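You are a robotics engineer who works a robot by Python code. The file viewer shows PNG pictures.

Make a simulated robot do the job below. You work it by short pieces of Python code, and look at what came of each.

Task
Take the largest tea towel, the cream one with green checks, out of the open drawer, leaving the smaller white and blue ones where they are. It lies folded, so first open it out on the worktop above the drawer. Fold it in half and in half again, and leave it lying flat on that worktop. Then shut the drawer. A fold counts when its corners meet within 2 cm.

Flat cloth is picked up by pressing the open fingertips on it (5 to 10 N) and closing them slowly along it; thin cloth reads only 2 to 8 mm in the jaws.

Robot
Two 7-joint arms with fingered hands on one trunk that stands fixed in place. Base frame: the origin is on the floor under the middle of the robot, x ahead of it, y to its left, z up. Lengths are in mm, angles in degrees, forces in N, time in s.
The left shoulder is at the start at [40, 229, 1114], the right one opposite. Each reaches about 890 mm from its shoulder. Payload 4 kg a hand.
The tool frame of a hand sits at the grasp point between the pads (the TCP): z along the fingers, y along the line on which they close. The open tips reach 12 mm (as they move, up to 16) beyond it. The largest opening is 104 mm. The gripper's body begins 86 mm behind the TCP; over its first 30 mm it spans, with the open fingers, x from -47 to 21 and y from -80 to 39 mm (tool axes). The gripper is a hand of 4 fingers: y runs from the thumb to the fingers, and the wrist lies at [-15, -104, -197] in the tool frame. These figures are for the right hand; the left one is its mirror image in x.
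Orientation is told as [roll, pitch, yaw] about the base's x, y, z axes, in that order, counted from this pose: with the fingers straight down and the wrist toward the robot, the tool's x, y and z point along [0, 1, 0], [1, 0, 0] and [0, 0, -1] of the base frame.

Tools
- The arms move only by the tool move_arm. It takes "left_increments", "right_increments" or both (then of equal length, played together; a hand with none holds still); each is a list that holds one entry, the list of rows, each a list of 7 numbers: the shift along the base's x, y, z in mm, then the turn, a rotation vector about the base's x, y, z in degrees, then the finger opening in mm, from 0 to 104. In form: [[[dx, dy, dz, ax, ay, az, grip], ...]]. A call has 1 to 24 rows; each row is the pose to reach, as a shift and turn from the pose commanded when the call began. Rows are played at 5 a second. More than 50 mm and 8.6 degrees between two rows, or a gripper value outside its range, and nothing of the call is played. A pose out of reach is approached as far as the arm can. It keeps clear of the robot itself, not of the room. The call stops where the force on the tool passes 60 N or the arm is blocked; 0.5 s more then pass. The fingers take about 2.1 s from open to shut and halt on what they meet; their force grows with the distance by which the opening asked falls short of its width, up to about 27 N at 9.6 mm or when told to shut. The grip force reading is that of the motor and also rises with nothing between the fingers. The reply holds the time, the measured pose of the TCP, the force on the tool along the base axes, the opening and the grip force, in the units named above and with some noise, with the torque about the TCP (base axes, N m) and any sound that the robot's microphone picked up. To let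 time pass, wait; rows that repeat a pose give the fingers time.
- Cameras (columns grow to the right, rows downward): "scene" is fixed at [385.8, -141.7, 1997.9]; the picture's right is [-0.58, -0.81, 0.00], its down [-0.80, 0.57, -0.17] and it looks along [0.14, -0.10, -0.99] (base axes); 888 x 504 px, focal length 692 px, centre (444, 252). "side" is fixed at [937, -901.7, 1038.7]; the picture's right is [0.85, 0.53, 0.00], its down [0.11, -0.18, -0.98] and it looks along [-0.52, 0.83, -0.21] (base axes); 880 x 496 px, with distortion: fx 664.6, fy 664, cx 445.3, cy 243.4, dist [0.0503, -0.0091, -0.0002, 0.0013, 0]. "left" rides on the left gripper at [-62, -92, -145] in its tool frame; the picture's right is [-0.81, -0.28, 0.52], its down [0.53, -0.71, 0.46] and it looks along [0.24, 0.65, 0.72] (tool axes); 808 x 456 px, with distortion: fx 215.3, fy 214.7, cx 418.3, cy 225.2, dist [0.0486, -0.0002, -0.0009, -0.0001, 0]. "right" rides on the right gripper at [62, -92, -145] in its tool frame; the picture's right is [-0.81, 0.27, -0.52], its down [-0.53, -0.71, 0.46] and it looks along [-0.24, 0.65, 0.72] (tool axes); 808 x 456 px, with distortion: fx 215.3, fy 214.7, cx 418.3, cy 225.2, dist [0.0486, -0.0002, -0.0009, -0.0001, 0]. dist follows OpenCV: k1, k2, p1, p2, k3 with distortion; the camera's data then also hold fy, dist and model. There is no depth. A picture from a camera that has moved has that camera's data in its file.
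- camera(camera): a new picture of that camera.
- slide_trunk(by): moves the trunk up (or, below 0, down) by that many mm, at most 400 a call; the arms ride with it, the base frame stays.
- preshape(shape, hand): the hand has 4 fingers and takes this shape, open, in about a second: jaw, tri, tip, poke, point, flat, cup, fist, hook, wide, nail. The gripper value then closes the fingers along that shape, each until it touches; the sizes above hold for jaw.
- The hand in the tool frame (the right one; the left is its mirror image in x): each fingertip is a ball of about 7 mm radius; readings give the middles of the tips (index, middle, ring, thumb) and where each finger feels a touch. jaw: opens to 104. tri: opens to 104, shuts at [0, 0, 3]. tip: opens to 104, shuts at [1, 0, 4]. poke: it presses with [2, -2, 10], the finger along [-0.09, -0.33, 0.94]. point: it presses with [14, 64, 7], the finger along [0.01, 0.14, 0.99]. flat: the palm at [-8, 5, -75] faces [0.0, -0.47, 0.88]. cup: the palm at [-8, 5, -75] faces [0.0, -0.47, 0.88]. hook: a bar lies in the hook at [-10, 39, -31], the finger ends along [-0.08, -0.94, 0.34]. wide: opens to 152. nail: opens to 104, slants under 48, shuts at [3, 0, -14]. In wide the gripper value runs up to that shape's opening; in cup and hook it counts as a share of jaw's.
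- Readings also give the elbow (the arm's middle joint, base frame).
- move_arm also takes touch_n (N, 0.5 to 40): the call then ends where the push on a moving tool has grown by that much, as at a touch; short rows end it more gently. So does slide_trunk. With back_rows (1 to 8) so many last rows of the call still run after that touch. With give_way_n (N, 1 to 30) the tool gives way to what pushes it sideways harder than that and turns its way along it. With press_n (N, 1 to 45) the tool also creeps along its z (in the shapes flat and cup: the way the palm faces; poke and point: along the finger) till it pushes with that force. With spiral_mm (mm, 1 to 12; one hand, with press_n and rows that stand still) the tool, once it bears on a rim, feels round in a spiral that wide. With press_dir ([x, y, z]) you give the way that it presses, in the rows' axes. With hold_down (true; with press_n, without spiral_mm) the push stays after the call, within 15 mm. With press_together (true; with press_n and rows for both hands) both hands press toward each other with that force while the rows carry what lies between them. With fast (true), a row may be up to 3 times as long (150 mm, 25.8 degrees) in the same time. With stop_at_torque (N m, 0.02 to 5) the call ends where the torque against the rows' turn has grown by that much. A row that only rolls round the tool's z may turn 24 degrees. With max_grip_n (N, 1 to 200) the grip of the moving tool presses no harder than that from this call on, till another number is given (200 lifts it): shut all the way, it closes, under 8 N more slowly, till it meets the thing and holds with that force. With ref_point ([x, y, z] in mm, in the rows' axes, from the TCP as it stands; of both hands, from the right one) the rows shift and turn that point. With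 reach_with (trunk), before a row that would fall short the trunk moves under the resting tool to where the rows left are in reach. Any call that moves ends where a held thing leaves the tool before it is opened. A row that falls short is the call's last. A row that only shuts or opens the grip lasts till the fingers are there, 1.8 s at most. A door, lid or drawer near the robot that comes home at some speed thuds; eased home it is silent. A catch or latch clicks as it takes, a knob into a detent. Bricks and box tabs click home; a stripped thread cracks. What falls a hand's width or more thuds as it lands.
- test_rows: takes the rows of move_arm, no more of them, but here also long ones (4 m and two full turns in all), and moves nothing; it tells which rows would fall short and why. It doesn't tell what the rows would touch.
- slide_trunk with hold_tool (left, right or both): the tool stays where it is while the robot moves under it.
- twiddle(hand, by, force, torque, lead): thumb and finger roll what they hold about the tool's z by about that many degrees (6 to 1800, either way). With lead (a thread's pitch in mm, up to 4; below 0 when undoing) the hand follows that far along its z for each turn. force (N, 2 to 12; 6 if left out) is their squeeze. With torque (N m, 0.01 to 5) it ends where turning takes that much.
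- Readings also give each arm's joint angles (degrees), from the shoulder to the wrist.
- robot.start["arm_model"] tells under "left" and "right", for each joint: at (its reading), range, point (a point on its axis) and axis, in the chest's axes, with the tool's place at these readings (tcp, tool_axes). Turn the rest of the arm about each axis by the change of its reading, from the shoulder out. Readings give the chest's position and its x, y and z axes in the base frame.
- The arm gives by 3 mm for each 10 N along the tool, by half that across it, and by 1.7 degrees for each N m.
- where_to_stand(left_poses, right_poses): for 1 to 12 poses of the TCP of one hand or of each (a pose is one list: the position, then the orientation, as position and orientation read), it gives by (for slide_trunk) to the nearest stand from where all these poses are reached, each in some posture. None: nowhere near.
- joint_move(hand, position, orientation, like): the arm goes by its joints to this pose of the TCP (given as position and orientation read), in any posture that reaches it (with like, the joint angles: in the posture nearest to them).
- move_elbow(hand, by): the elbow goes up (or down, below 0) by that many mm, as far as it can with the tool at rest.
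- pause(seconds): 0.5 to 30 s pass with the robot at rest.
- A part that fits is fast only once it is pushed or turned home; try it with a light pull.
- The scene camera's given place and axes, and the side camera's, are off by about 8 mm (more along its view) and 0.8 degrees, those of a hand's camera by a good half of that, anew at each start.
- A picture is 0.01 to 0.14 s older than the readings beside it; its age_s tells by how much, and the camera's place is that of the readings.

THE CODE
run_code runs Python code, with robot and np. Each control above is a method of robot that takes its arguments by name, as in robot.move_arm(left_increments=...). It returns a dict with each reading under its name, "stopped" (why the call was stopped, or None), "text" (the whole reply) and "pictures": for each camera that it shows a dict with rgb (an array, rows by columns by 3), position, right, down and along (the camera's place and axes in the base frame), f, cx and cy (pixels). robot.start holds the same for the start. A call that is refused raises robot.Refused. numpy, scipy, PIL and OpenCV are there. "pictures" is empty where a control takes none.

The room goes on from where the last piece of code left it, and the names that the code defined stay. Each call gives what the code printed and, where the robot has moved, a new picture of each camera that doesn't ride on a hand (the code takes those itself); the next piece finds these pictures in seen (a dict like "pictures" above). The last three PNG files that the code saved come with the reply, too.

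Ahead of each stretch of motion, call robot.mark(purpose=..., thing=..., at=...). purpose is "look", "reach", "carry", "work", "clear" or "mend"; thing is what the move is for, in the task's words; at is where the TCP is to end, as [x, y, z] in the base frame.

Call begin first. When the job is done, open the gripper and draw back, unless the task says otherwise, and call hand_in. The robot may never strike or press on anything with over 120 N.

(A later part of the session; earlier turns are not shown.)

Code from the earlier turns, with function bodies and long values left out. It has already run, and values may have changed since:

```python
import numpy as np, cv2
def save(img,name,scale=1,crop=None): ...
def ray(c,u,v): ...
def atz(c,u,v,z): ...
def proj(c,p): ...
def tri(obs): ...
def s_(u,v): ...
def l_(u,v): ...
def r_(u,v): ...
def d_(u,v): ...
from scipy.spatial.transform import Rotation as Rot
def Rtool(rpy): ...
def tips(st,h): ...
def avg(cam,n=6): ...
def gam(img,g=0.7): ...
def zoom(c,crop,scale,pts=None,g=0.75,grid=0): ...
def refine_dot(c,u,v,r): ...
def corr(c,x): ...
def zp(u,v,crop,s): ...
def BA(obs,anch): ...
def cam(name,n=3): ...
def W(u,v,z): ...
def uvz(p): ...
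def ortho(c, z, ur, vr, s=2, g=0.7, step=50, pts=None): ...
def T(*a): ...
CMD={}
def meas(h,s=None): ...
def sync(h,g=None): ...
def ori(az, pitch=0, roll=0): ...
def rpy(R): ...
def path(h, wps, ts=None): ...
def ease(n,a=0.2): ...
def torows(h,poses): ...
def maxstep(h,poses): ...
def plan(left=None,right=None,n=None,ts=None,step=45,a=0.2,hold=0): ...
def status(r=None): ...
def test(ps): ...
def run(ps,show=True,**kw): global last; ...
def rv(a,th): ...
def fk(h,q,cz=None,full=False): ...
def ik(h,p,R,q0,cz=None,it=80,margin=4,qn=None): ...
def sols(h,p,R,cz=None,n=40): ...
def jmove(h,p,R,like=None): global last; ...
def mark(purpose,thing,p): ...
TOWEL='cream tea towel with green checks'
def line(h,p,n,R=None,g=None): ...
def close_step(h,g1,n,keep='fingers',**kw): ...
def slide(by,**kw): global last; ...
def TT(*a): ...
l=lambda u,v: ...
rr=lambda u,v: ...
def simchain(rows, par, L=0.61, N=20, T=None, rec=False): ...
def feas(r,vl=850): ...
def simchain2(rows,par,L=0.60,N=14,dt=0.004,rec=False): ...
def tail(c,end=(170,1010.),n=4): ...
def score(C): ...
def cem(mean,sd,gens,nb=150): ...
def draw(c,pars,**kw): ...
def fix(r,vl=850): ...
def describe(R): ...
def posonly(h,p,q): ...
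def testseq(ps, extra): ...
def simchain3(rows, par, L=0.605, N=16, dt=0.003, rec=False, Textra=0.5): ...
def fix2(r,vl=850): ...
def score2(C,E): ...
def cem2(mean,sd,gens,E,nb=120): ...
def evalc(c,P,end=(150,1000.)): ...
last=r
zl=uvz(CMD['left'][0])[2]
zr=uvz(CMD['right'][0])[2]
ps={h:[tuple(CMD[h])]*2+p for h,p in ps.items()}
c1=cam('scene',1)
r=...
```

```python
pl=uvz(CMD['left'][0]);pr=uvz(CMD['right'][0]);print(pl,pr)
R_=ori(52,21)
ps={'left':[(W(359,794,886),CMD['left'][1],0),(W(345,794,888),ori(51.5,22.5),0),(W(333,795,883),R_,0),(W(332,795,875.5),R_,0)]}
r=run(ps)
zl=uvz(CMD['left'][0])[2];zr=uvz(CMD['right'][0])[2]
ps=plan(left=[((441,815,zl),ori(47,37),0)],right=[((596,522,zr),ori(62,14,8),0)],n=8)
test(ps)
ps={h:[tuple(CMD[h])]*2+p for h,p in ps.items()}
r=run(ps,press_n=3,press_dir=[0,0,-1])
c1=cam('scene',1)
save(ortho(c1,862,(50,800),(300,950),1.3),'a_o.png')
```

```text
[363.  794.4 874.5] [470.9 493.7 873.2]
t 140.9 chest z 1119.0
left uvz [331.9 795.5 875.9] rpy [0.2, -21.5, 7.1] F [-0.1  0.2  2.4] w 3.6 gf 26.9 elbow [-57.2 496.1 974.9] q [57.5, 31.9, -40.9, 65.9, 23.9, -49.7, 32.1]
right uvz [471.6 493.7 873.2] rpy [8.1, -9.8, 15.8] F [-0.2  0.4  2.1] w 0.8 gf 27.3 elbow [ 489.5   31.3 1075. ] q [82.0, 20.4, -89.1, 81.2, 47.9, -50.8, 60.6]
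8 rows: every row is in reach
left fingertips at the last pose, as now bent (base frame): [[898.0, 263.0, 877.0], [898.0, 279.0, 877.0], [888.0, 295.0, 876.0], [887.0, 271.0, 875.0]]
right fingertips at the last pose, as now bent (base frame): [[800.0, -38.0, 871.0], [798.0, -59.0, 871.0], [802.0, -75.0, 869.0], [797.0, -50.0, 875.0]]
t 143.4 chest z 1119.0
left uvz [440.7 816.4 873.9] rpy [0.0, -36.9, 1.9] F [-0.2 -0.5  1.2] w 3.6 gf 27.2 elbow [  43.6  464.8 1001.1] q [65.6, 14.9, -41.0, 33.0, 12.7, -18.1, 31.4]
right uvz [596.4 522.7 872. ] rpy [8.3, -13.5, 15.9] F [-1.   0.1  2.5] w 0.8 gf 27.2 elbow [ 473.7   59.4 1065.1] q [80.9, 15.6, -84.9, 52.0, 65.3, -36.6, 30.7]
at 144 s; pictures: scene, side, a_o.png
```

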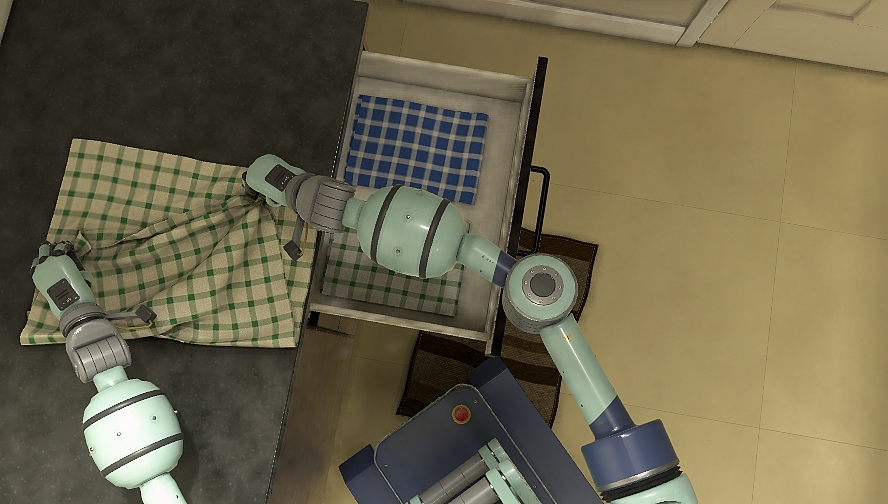

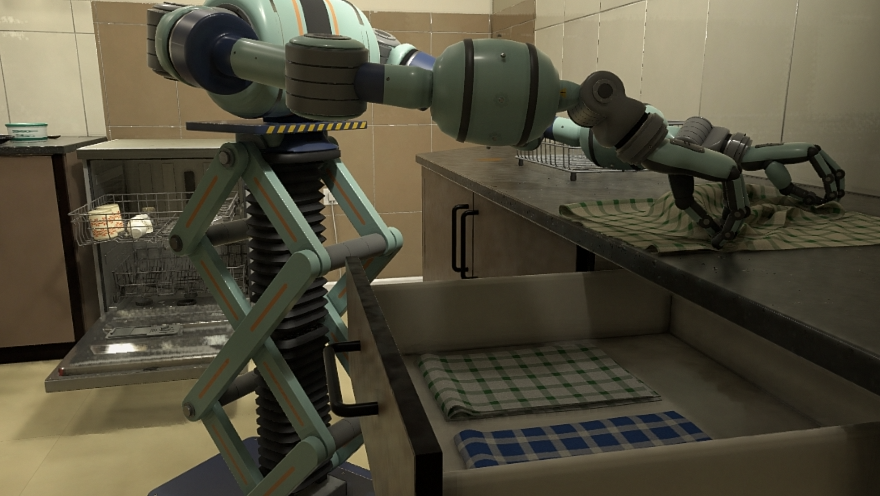

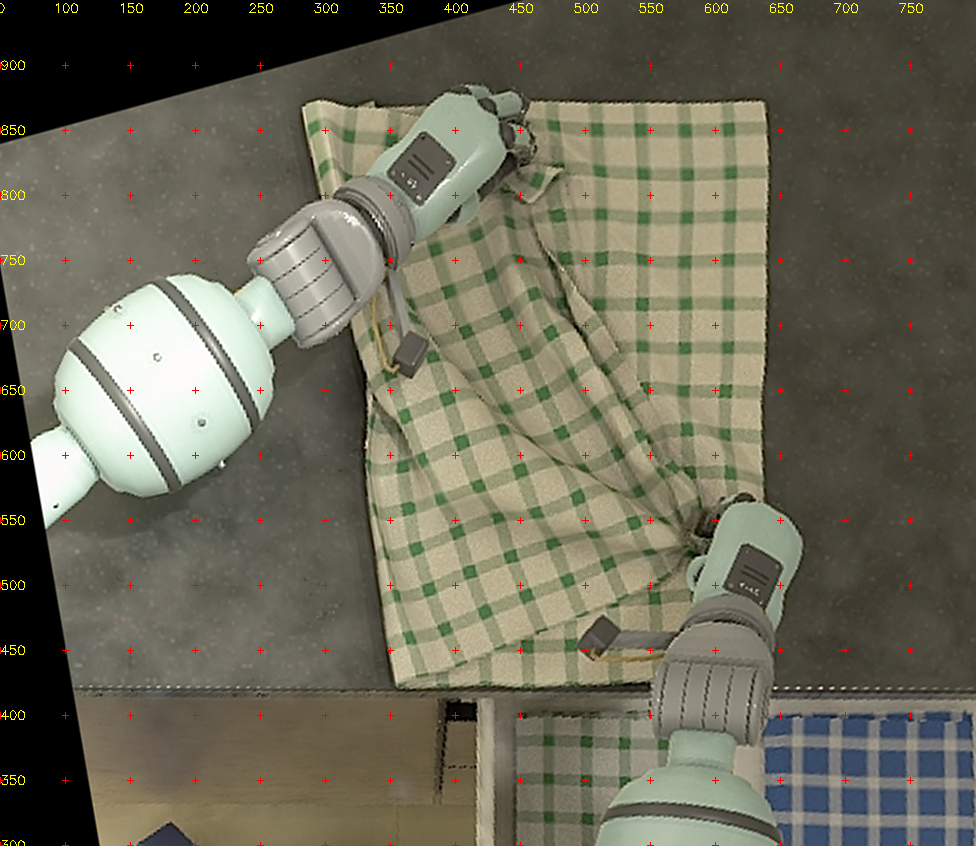

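```python
EU=W(1,0,0)-W(0,0,0);EV=W(0,1,0)-W(0,0,0)
def lean(R,du=0,dv=0):
    # tilt so that down-pointing fingers lean toward +u by du, toward +v by dv
    return Rot.from_rotvec(np.radians(-du*EV+dv*EU)).as_matrix()@R
print([ (lean(ori(45),20,0)[:,2]@EU).round(2), (lean(ori(45),0,20)[:,2]@EV).round(2)])
def rackd(P):
    P=np.atleast_2d(P);lo=np.array([-500,610,861]);hi=np.array([-30,915,985])
    return np.linalg.norm(np.maximum(0,np.maximum(lo-P,P-hi)),axis=1)
def clear(h,q,cz=None,p=None,R=None):
    pp,Rt,pts,axs=fk(h,q,cz,True)
    off=0 if p is None else p-pp
    if R is None: R=Rt
    if p is None: p=pp
    s=1 if h=='right' else -1
    S={'elbow':(pts[3],55),'fore1':(pts[4],40),'bulb':(pts[4]*.52+pts[5]*.48+off*.6,78),'wrist':(pts[5]+off,50),'wr2':(pts[6]+off,42),'cam':(p+R@[62*s,-92,-145],22)}
    for i,(x,y,z) in enumerate([(-47,-80,-100),(21,-80,-100),(-47,39,-86),(21,39,-86),(-40,30,-40),(-35,12,0),(0,-45,-45)]): S['h%d'%i]=(p+R@[x*s,y,z],0)
    rk={k:round(float(rackd(uvz(c))[0]-r_)) for k,(c,r_) in S.items()}
    tb={k:round(float(c[2]-861-r_)) for k,(c,r_) in S.items() if uvz(c)[1]>418-r_}
    k1=min(rk,key=rk.get);k2=min(tb,key=tb.get) if tb else None
    return (k1,rk[k1]),(k2,tb.get(k2)),{k:rk[k] for k in ('elbow','fore1','bulb','wrist')},uvz(pts[3]).round(0)
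def simpath(h,poses,cz=None,every=1):
    q=np.array(last[h+'_joint angles'],float);p0,R0_=meas(h)[:2];d=fk(h,q)[0]-p0
    for i,(p,R,g) in enumerate(poses):
        q,e=ik(h,p+d,R,q,cz)
        if i%every==0 or i==len(poses)-1: print(i,uvz(p).round(0),round(e,1),q.round(0),*clear(h,q,cz,p,R))
mark('work',TOWEL,(20,858,880))
r=slide(170)
RLn=lean(ori(55),-24,0);RRn=ori(62,8,5)
ps=plan(left=[((300,848,1115),ori(55,15),0),((150,858,1020),lean(ori(55),-12,3),0),((60,858,928),RLn,0),((24,858,888),RLn,0)],right=[((380,470,1140),ori(60,14,8),0),((170,466,1020),ori(62,10,8),0),((80,465,928),RRn,0),((42,465,888),RRn,0)],step=42)
test(ps)
simpath('left',ps['left'],every=2)
simpath('right',ps['right'],every=4)
```

```text
[np.float64(0.34), np.float64(0.34)]
t 146.2 chest z 1289.6
left uvz [ 442.7  816.9 1042. ] rpy [0.0, -36.8, 1.9] F [-0.3  0.   0.3] w 3.6 gf 26.5 elbow [  39.7  464.4 1166.4] q [64.5, 15.3, -40.2, 35.2, 11.3, -19.1, 32.2]
right uvz [ 597.1  521.2 1038.4] rpy [8.3, -13.4, 15.8] F [ 0.4 -0.1  0.3] w 0.8 gf 26.8 elbow [ 473.2   51.7 1237.7] q [80.7, 16.0, -85.3, 52.9, 64.6, -36.5, 31.7]
21 rows: every row is in reach
left fingertips at the last pose, as now bent (base frame): [[629.0, 590.0, 882.0], [629.0, 605.0, 887.0], [620.0, 617.0, 898.0], [622.0, 594.0, 891.0]]
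right fingertips at the last pose, as now bent (base frame): [[365.0, 312.0, 887.0], [364.0, 290.0, 887.0], [368.0, 275.0, 886.0], [363.0, 301.0, 891.0]]
0 [ 432.  819. 1053.] 0.0 [ 65.  18. -41.  40.  15. -24.  31.] ('elbow', 181) ('h5', 198) {'elbow': 181, 'fore1': 181, 'bulb': 198, 'wrist': 307} [  30.  473. 1167.]
2 [ 400.  828. 1079.] 0.0 [ 66.  23. -42.  47.  23. -35.  27.] ('elbow', 175) ('h5', 224) {'elbow': 175, 'fore1': 182, 'bulb': 202, 'wrist': 311} [   7.  490. 1178.]
4 [ 353.  840. 1105.] 0.0 [ 69.  28. -42.  51.  30. -47.  23.] ('elbow', 181) ('h5', 249) {'elbow': 181, 'fore1': 196, 'bulb': 214, 'wrist': 320} [ -17.  506. 1197.]
6 [ 302.  848. 1115.] 0.0 [ 71.  31. -41.  52.  36. -58.  20.] ('elbow', 191) ('h5', 257) {'elbow': 191, 'fore1': 208, 'bulb': 223, 'wrist': 323} [ -35.  516. 1212.]
8 [ 251.  853. 1100.] 0.0 [ 71.  35. -42.  54.  38. -64.  16.] ('elbow', 190) ('h5', 243) {'elbow': 190, 'fore1': 205, 'bulb': 212, 'wrist': 307} [ -58.  522. 1214.]
10 [ 201.  856. 1064.] 0.0 [ 68.  39. -42.  54.  40. -68.  12.] ('elbow', 182) ('h5', 208) {'elbow': 182, 'fore1': 190, 'bulb': 186, 'wrist': 273} [ -79.  524. 1206.]
12 [ 154.  858. 1023.] 0.0 [ 66.  41. -44.  52.  41. -70.   9.] ('bulb', 158) ('h5', 168) {'elbow': 174, 'fore1': 174, 'bulb': 158, 'wrist': 235} [ -95.  524. 1197.]
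14 [111. 858. 984.] 0.0 [ 62.  43. -45.  52.  41. -70.   7.] ('h5', 121) ('h5', 130) {'elbow': 164, 'fore1': 156, 'bulb': 127, 'wrist': 194} [-112.  522. 1185.]
16 [ 72. 858. 941.] 0.0 [ 59.  44. -47.  50.  40. -68.   5.] ('h5', 82) ('h5', 88) {'elbow': 154, 'fore1': 134, 'bulb': 93, 'wrist': 148} [-121.  518. 1173.]
18 [ 41. 858. 907.] 0.0 [ 55.  46. -47.  49.  41. -65.   4.] ('h5', 51) ('h5', 55) {'elbow': 146, 'fore1': 116, 'bulb': 65, 'wrist': 106} [-136.  514. 1162.]
20 [ 24. 858. 888.] 0.1 [ 53.  47. -46.  49.  41. -63.   4.] ('h0', 34) ('h5', 36) {'elbow': 142, 'fore1': 106, 'bulb': 50, 'wrist': 82} [-146.  511. 1155.]
0 [ 585.  519. 1052.] 0.0 [ 82.  17. -85.  57.  63. -39.  35.] ('cam', 560) ('h5', 189) {'elbow': 745, 'fore1': 721, 'bulb': 632, 'wrist': 619} [ 481.   52. 1245.]
4 [ 482.  486. 1120.] 0.0 [ 88.  23. -86.  87.  50. -56.  61.] ('cam', 510) ('h5', 256) {'elbow': 791, 'fore1': 737, 'bulb': 620, 'wrist': 572} [ 502.   21. 1278.]
8 [ 349.  469. 1136.] 0.0 [ 90.  17. -86. 103.  44. -73.  80.] ('cam', 432) ('h5', 273) {'elbow': 758, 'fore1': 685, 'bulb': 558, 'wrist': 495} [ 482.   57. 1289.]
12 [ 216.  467. 1057.] 0.0 [ 83.   2. -92. 104.  35. -81.  93.] ('h6', 315) ('h5', 193) {'elbow': 661, 'fore1': 577, 'bulb': 446, 'wrist': 381} [ 423.  122. 1246.]
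16 [104. 465. 955.] 0.0 [  73.  -14. -102.   93.   27.  -83.  101.] ('h3', 190) ('h5', 92) {'elbow': 553, 'fore1': 466, 'bulb': 338, 'wrist': 280} [ 333.  167. 1188.]
20 [ 42. 465. 888.] 5.5 [ 39. -19. -88.  82.  -4. -85.  79.] ('h3', 137) ('h5', 26) {'elbow': 515, 'fore1': 428, 'bulb': 299, 'wrist': 241} [ 235.  109. 1046.]
at 147 s; pictures: scene, side
```

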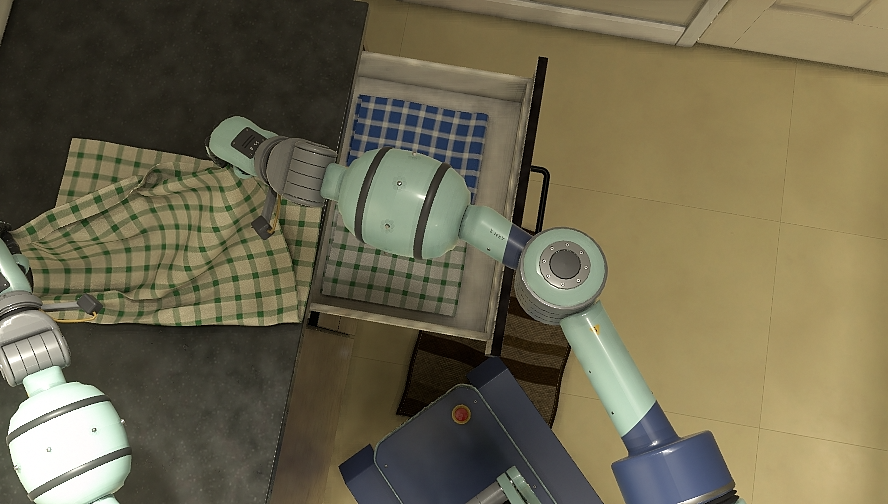

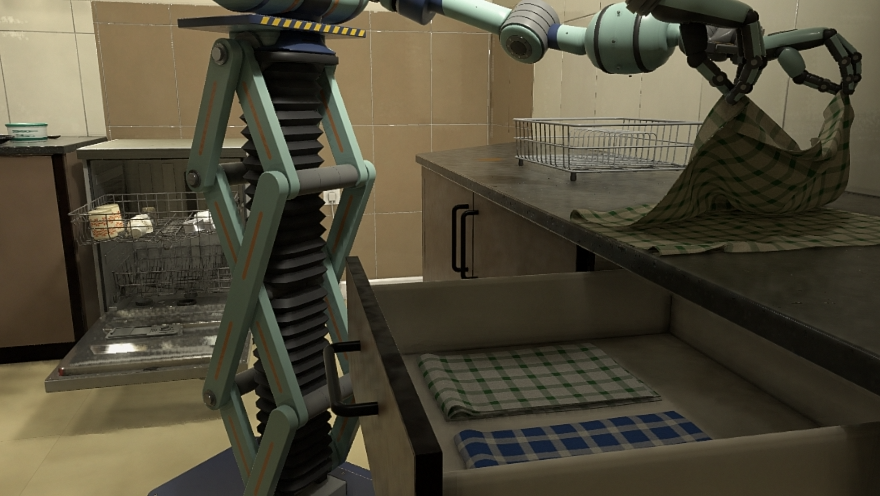

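```python
RRn=lean(ori(58),-16,8)
ps=plan(left=[((300,848,1115),ori(55,15),0),((150,858,1020),lean(ori(55),-12,3),0),((70,858,940),RLn,0),((34,858,902),RLn,0)],right=[((380,470,1140),ori(60,14,8),0),((170,466,1020),ori(60,6,10),0),((88,465,940),RRn,0),((52,465,902),RRn,0)],step=42)
test(ps)
r=run(ps)
c1=cam('scene',1);cl=cam('left',1); cr=cam('right',1)
save(ortho(c1,862,(50,800),(300,950),1.3),'a_o.png');save(np.vstack([cl['rgb'],cr['rgb']]),'a_h.png')
```

```text
20 rows: every row is in reach
left fingertips at the last pose, as now bent (base frame): [[636.0, 583.0, 896.0], [636.0, 598.0, 901.0], [627.0, 610.0, 912.0], [629.0, 587.0, 905.0]]
right fingertips at the last pose, as now bent (base frame): [[373.0, 304.0, 901.0], [370.0, 283.0, 898.0], [373.0, 268.0, 894.0], [370.0, 293.0, 904.0]]
t 151.4 chest z 1288.6
left uvz [ 34.5 856.9 900.8] rpy [20.4, 13.1, 12.7] F [-0.1  0.  -0.1] w 3.3 gf 27.2 elbow [-140.7  510.7 1155.1] q [53.4, 46.2, -45.2, 49.9, 39.4, -63.6, 4.6]
right uvz [ 53.4 466.4 902.7] rpy [17.7, 1.7, 12.8] F [-0.1 -0.2  0.1] w 0.8 gf 27.3 elbow [ 295.   131.8 1096.5] q [54.0, -14.0, -93.9, 86.1, 18.2, -76.9, 97.2]
at 152 s; pictures: scene, side, a_o.png, a_h.png
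```

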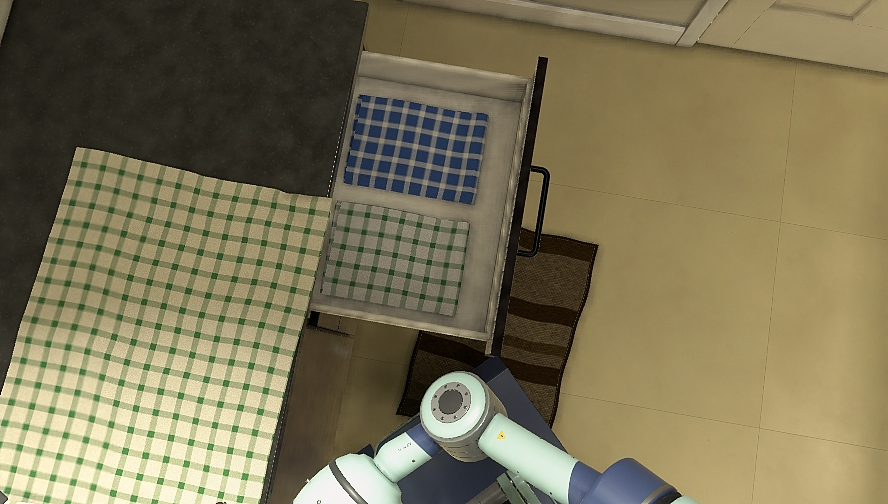

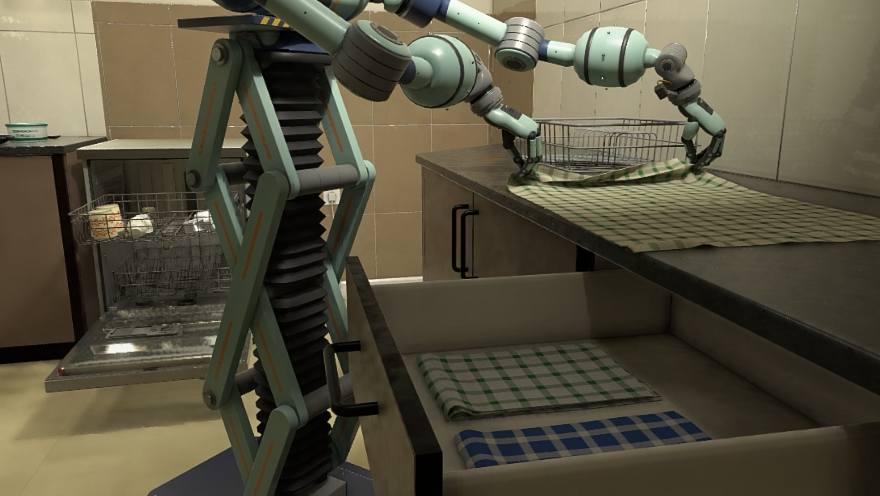

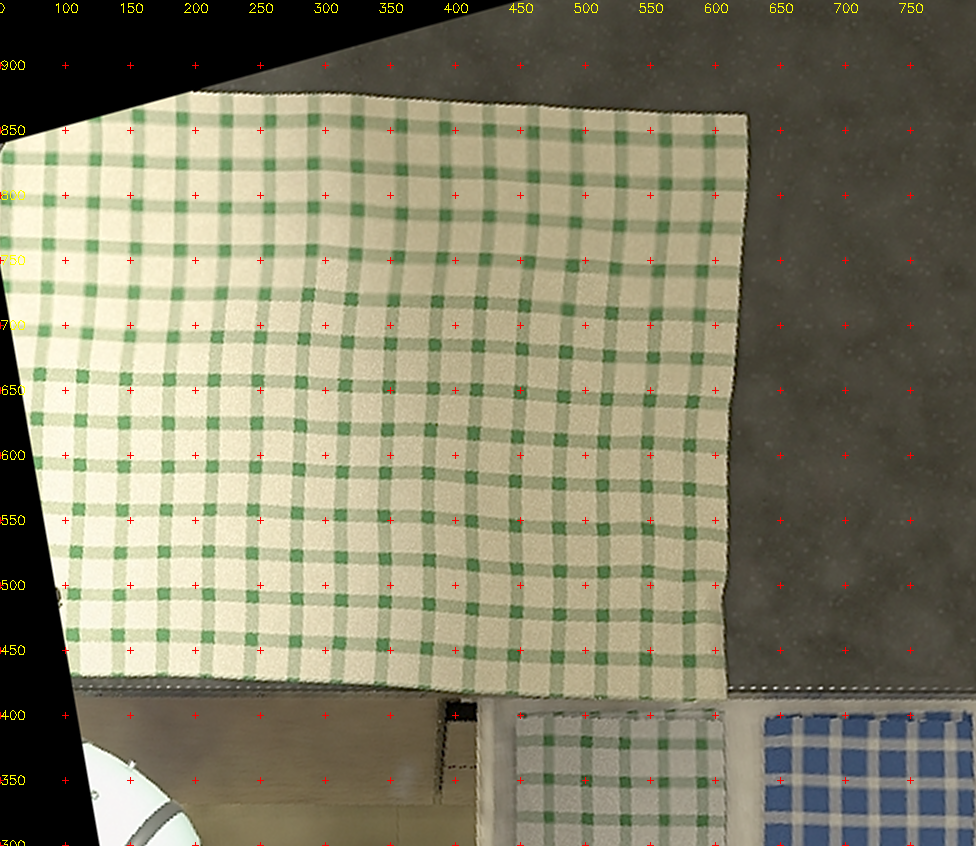

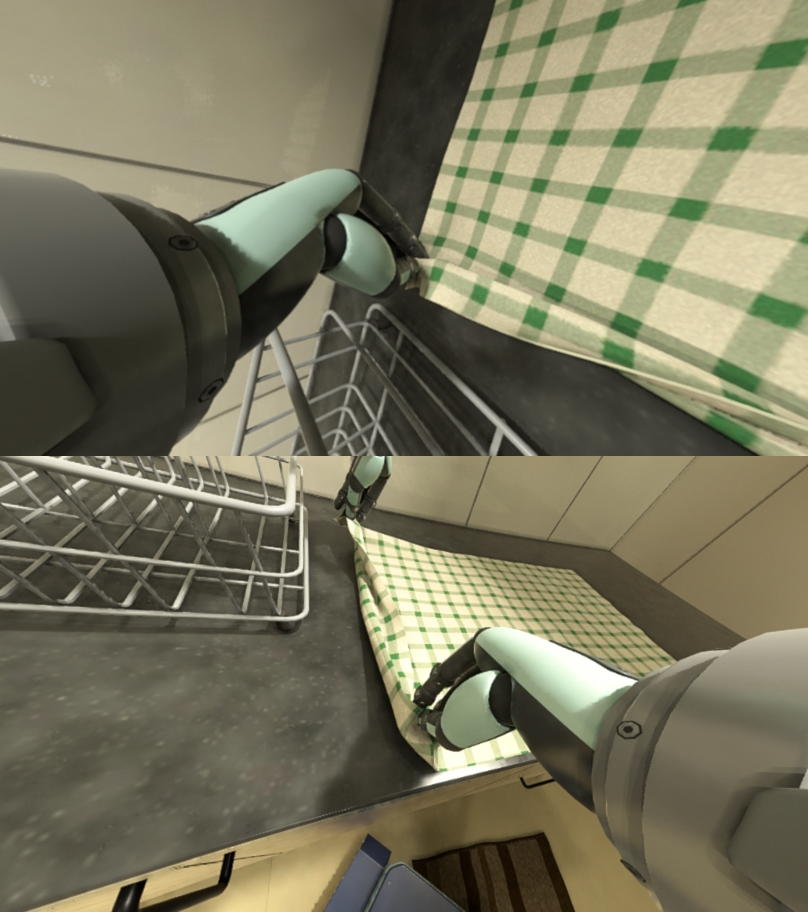

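```python
cl=cam('left',4); cr=cam('right',4);cs=cam('side',4)
save(np.hstack([ortho(cr,863,(-100,250),(380,950),1.5),ortho(cl,863,(-100,250),(380,950),1.5)]),'a_o.png')
save(zoom(cs,(490,120,760,220),5),'a_s.png')
save(np.hstack([zoom(cr,(320,40,520,330),3.5),zoom(cl,(380,180,660,456),3.5*290/276)[:1015]]) if False else zoom(cr,(320,40,520,330),3.5),'a_h.png')
```

```text
at 156 s; pictures: a_o.png, a_s.png, a_h.png
```

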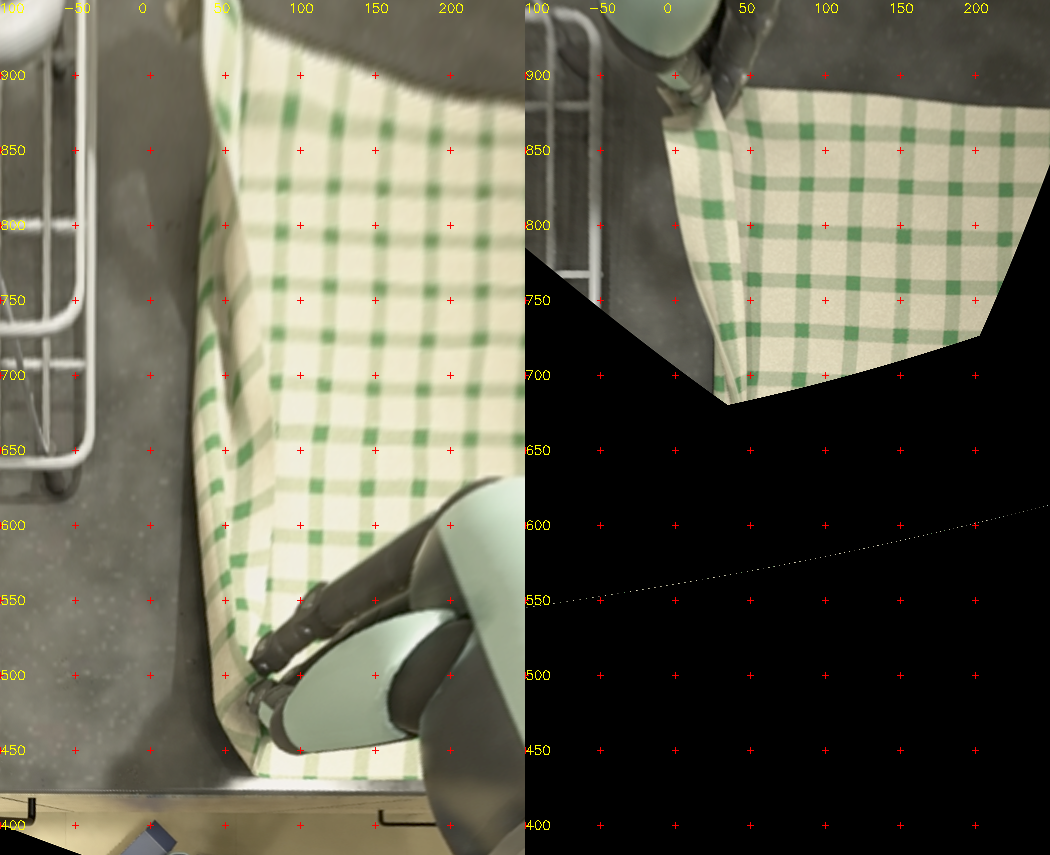

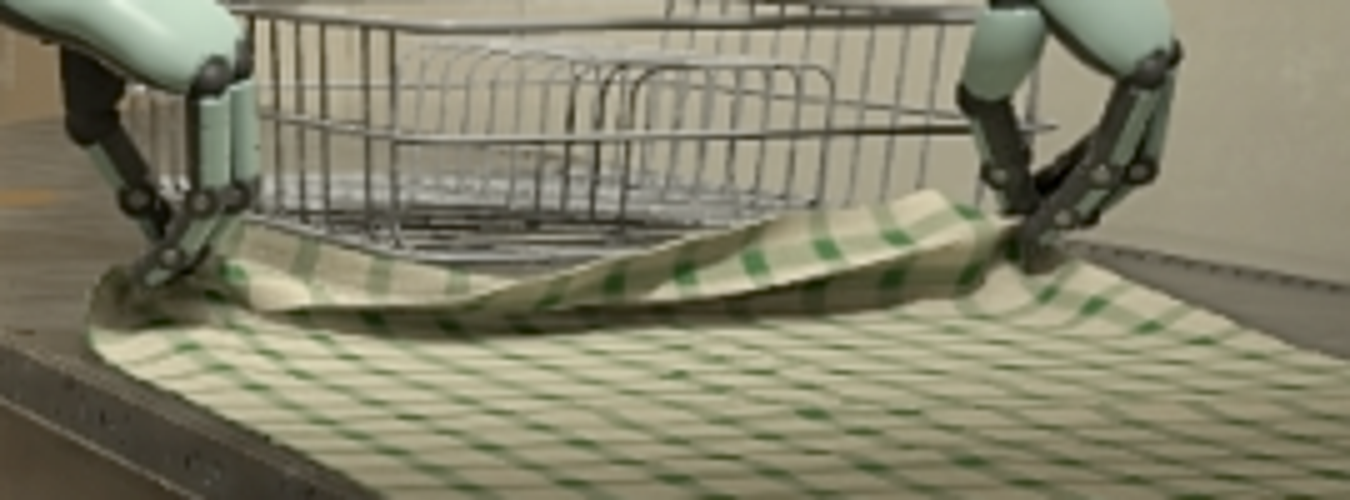

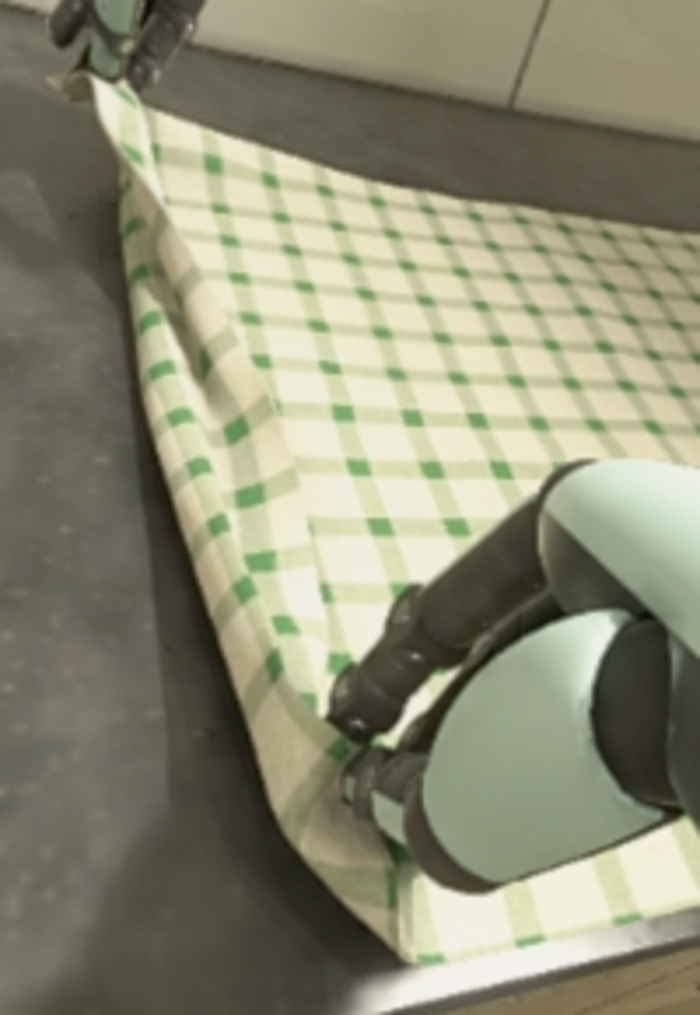

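```python
RLn=lean(ori(55),-28,0);RRn=lean(ori(60),-24,8)
def seq(h,L): return [(W(*p),R,g) for p,R,g in L]
ps=plan(left=[((9,872,886),RLn,0)],right=[((10,478,886),RRn,0)],n=4)
ps['left']+=seq('left',[((9,872,886),RLn,26),((9,872,892),RLn,34),((12,872,905),RLn,36),((18,870,920),RLn,36),((26,868,935),RLn,36),((32,866,945),RLn,36),((34,866,950),RLn,36)])
ps['right']+=seq('right',[((10,478,886),RRn,26),((0,478,886),RRn,34),((-16,478,888),RRn,36),((-30,478,897),RRn,36),((-32,478,918),RRn,36),((-22,476,940),RRn,36),((-12,474,950),RRn,36)])
test(ps)
simpath('left',ps['left'],every=3);simpath('right',ps['right'],every=3)
```

```text
11 rows: every row is in reach
left fingertips at the last pose, as now bent (base frame): [[642.0, 589.0, 943.0], [641.0, 604.0, 949.0], [633.0, 615.0, 961.0], [634.0, 592.0, 953.0]]
right fingertips at the last pose, as now bent (base frame): [[333.0, 356.0, 950.0], [331.0, 336.0, 945.0], [334.0, 321.0, 939.0], [331.0, 345.0, 952.0]]
0 [ 29. 861. 899.] 0.0 [ 55.  45. -46.  46.  40. -64.   2.] ('h5', 39) ('h5', 47) {'elbow': 143, 'fore1': 110, 'bulb': 58, 'wrist': 95} [-133.  513. 1158.]
3 [  9. 872. 886.] 0.2 [ 57.  43. -47.  38.  39. -61.  -2.] ('h5', 20) ('h5', 35) {'elbow': 144, 'fore1': 107, 'bulb': 49, 'wrist': 78} [-119.  514. 1159.]
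6 [ 12. 872. 905.] 0.2 [ 57.  44. -47.  41.  39. -64.  -1.] ('h5', 23) ('h5', 54) {'elbow': 148, 'fore1': 117, 'bulb': 64, 'wrist': 96} [-125.  516. 1165.]
9 [ 32. 866. 945.] 0.1 [ 60.  45. -47.  47.  38. -70.   1.] ('h5', 43) ('h5', 94) {'elbow': 157, 'fore1': 137, 'bulb': 95, 'wrist': 141} [-126.  520. 1177.]
10 [ 34. 866. 950.] 0.0 [ 60.  45. -47.  47.  38. -71.   1.] ('h5', 45) ('h5', 99) {'elbow': 158, 'fore1': 140, 'bulb': 99, 'wrist': 146} [-125.  521. 1179.]
0 [ 43. 468. 899.] 0.0 [ 53. -14. -94.  85.  19. -74.  96.] ('h3', 151) ('h5', 26) {'elbow': 532, 'fore1': 443, 'bulb': 312, 'wrist': 248} [ 295.  133. 1092.]
3 [ 10. 478. 886.] 0.2 [ 50. -17. -93.  80.  20. -67.  96.] ('h3', 126) ('h5', 9) {'elbow': 521, 'fore1': 431, 'bulb': 299, 'wrist': 232} [ 277.  132. 1083.]
6 [-16. 478. 888.] 3.0 [ 45. -19. -90.  79.  15. -68.  93.] ('h3', 112) ('h5', 11) {'elbow': 511, 'fore1': 421, 'bulb': 290, 'wrist': 227} [ 250.  125. 1065.]
9 [-22. 476. 940.] 22.3 [ 45. -19. -84.  84.  16. -78.  90.] ('h3', 118) ('h5', 63) {'elbow': 510, 'fore1': 423, 'bulb': 295, 'wrist': 245} [ 252.  128. 1069.]
10 [-12. 474. 950.] 1.9 [ 54. -19. -90.  86.  23. -75.  97.] ('h3', 127) ('h5', 73) {'elbow': 510, 'fore1': 424, 'bulb': 303, 'wrist': 255} [ 274.  149. 1105.]
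at 156 s; pictures: scene, side
```

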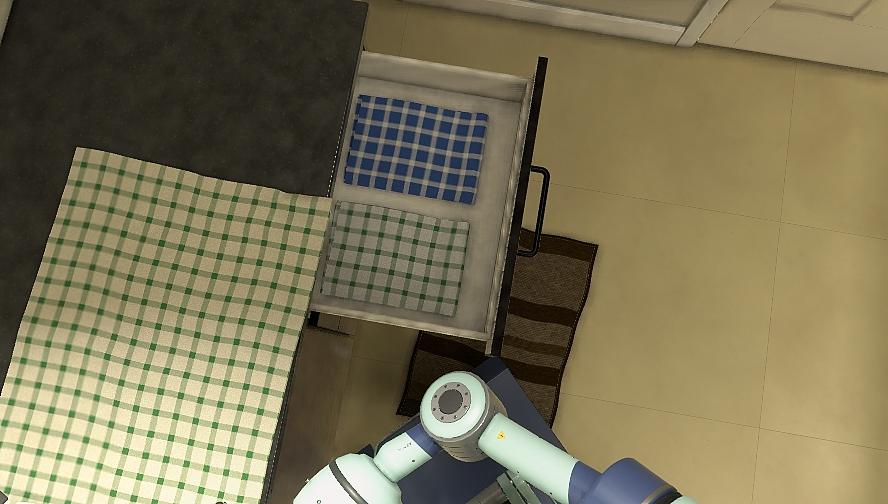

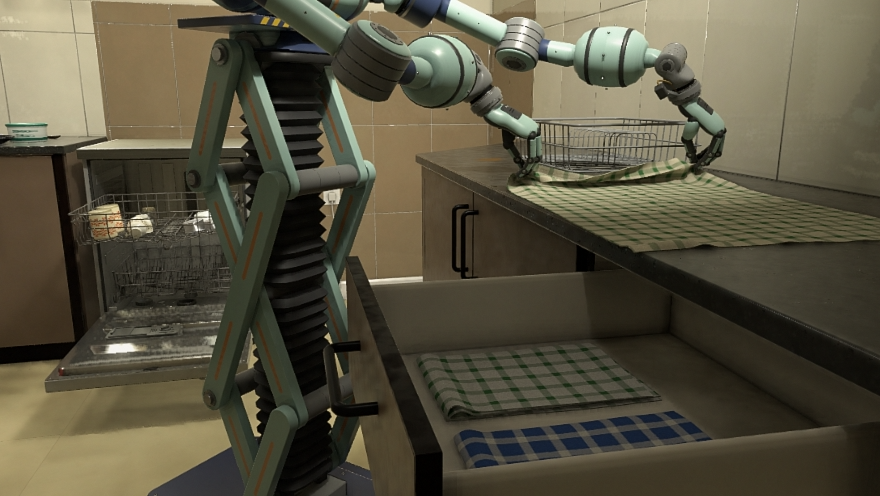

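```python
ps['right']=[(p+[0,0,3*min(1,(i+1)/4)],R,g) for i,(p,R,g) in enumerate(ps['right'])]
mark('clear',TOWEL,(34,866,950))
r=run(ps)
r=robot.pause(seconds=1.0);last=r
cl=cam('left',1); cr=cam('right',1);cs=cam('side',1)
save(np.hstack([ortho(cr,863,(-100,250),(380,950),1.5),ortho(cl,863,(-100,250),(380,950),1.5)]),'a_o.png')
save(zoom(cs,(490,120,760,220),5),'a_s.png');save(np.vstack([cl['rgb'],cr['rgb']]),'a_h.png')
```

```text
t 159.6 chest z 1288.2
left uvz [ 34.9 864.2 950.4] rpy [24.0, 15.6, 13.5] F [-0.1 -0.6  0.1] w 35.7 gf 0.1 elbow [-130.1  516.6 1176. ] q [59.3, 45.3, -45.9, 48.7, 37.1, -70.8, 1.5]
right uvz [-12.6 475.  952.4] rpy [24.6, 4.6, 15.6] F [-0.4 -0.8  0. ] w 35.4 gf 0.0 elbow [ 263.5  149.3 1102.6] q [53.1, -19.9, -89.3, 85.6, 21.0, -76.9, 96.4]
at 161 s; pictures: scene, side, a_o.png, a_s.png, a_h.png
```

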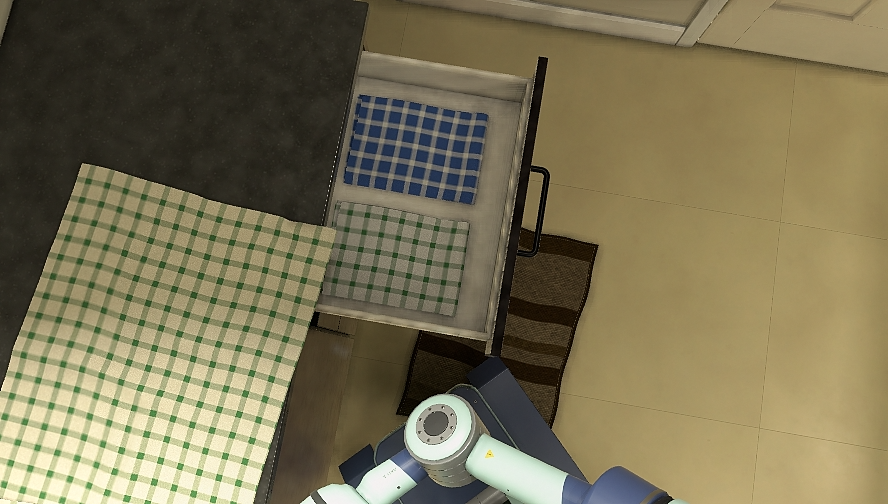

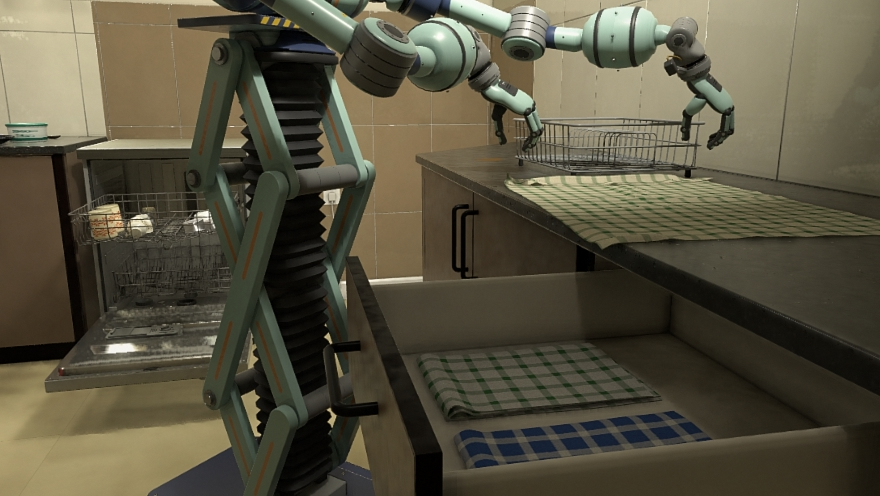

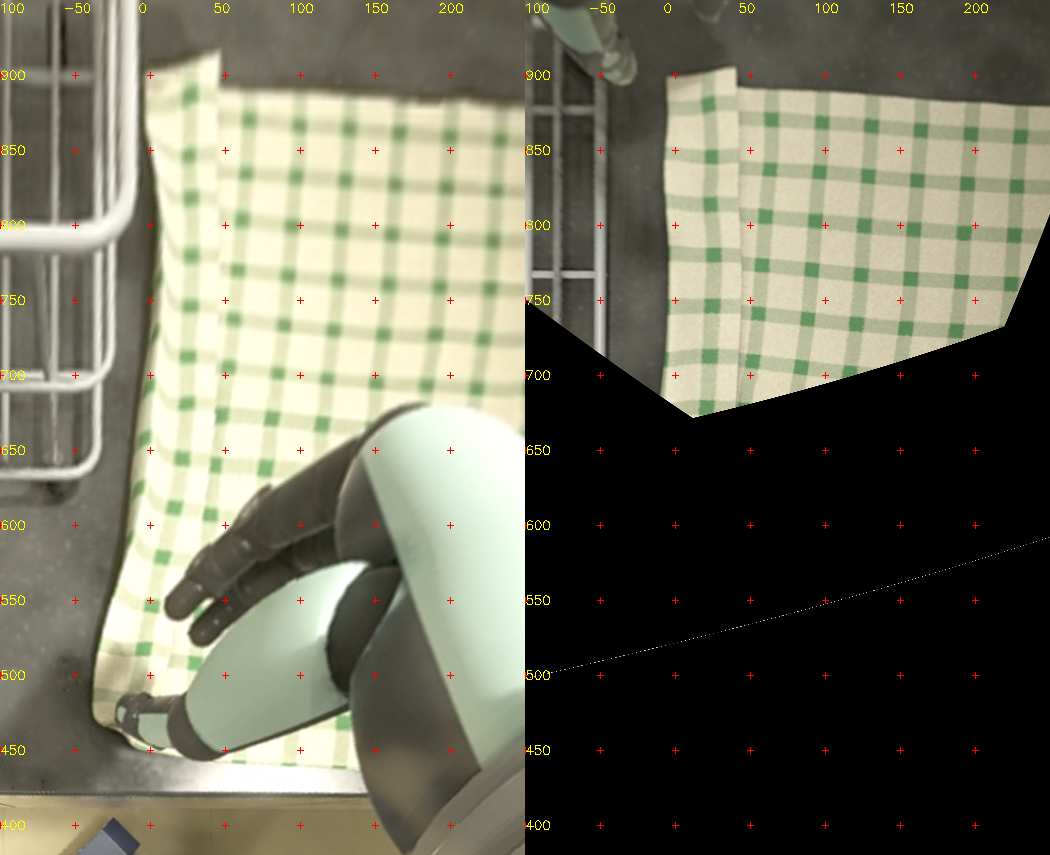

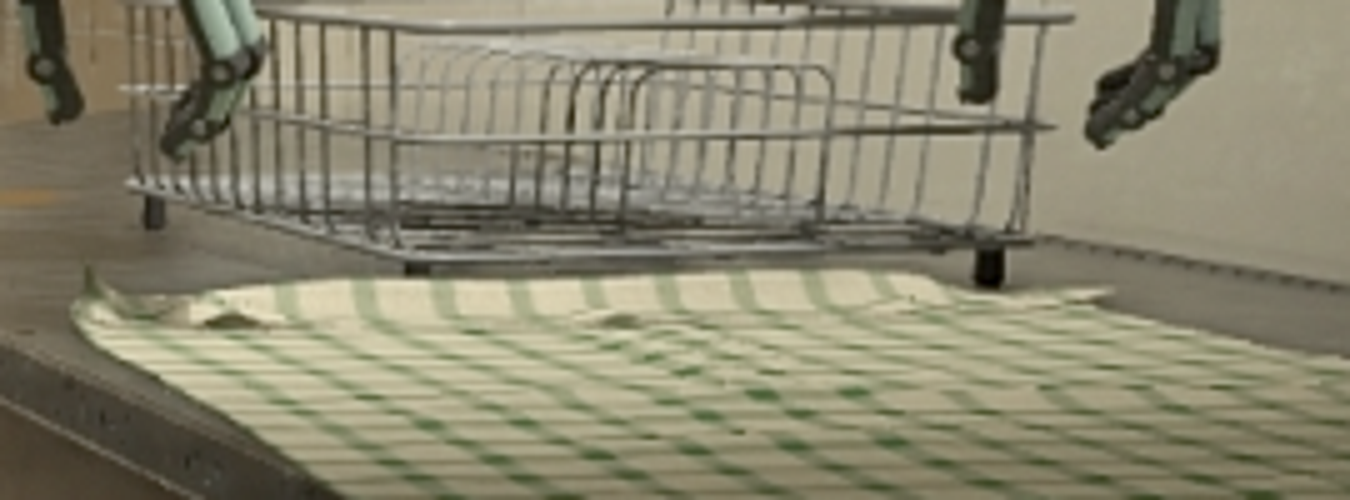

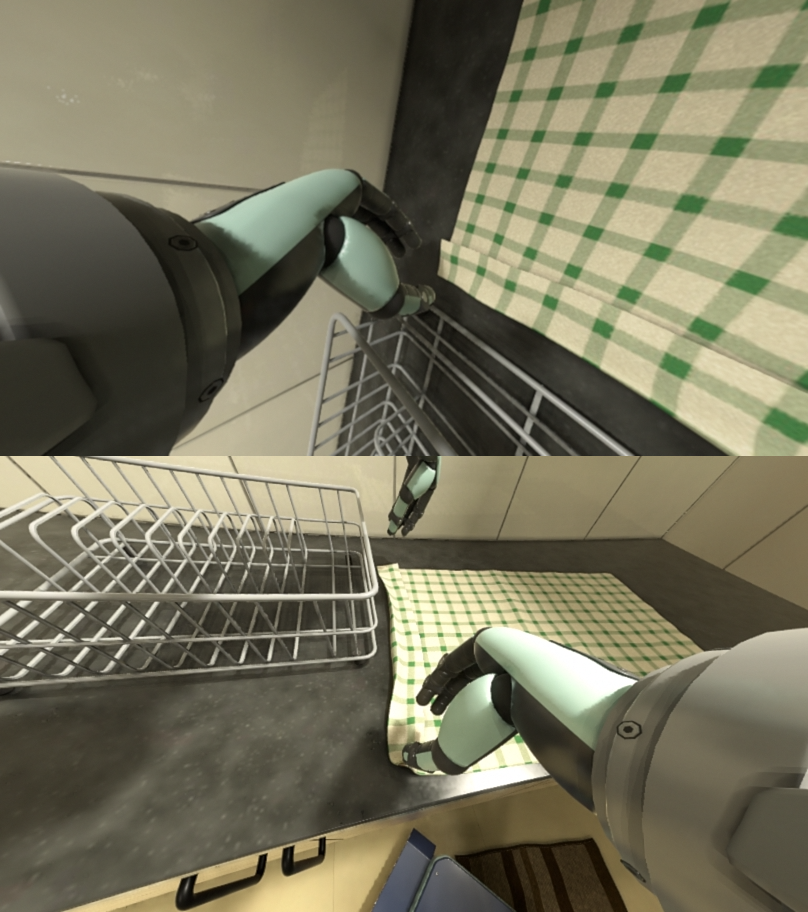

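```python
cl=cam('left',6); cr=cam('right',6);cs=cam('side',8);c1=cam('scene',4)
save(np.hstack([zoom(cr,(360,220,500,335),6),]),'a_h.png')
save(zoom(cs,(495,160,605,205),12),'a_s.png')
save(ortho(c1,862,(50,800),(300,950),1.3),'a_o.png')
```

```text
at 161 s; pictures: a_h.png, a_s.png, a_o.png
```

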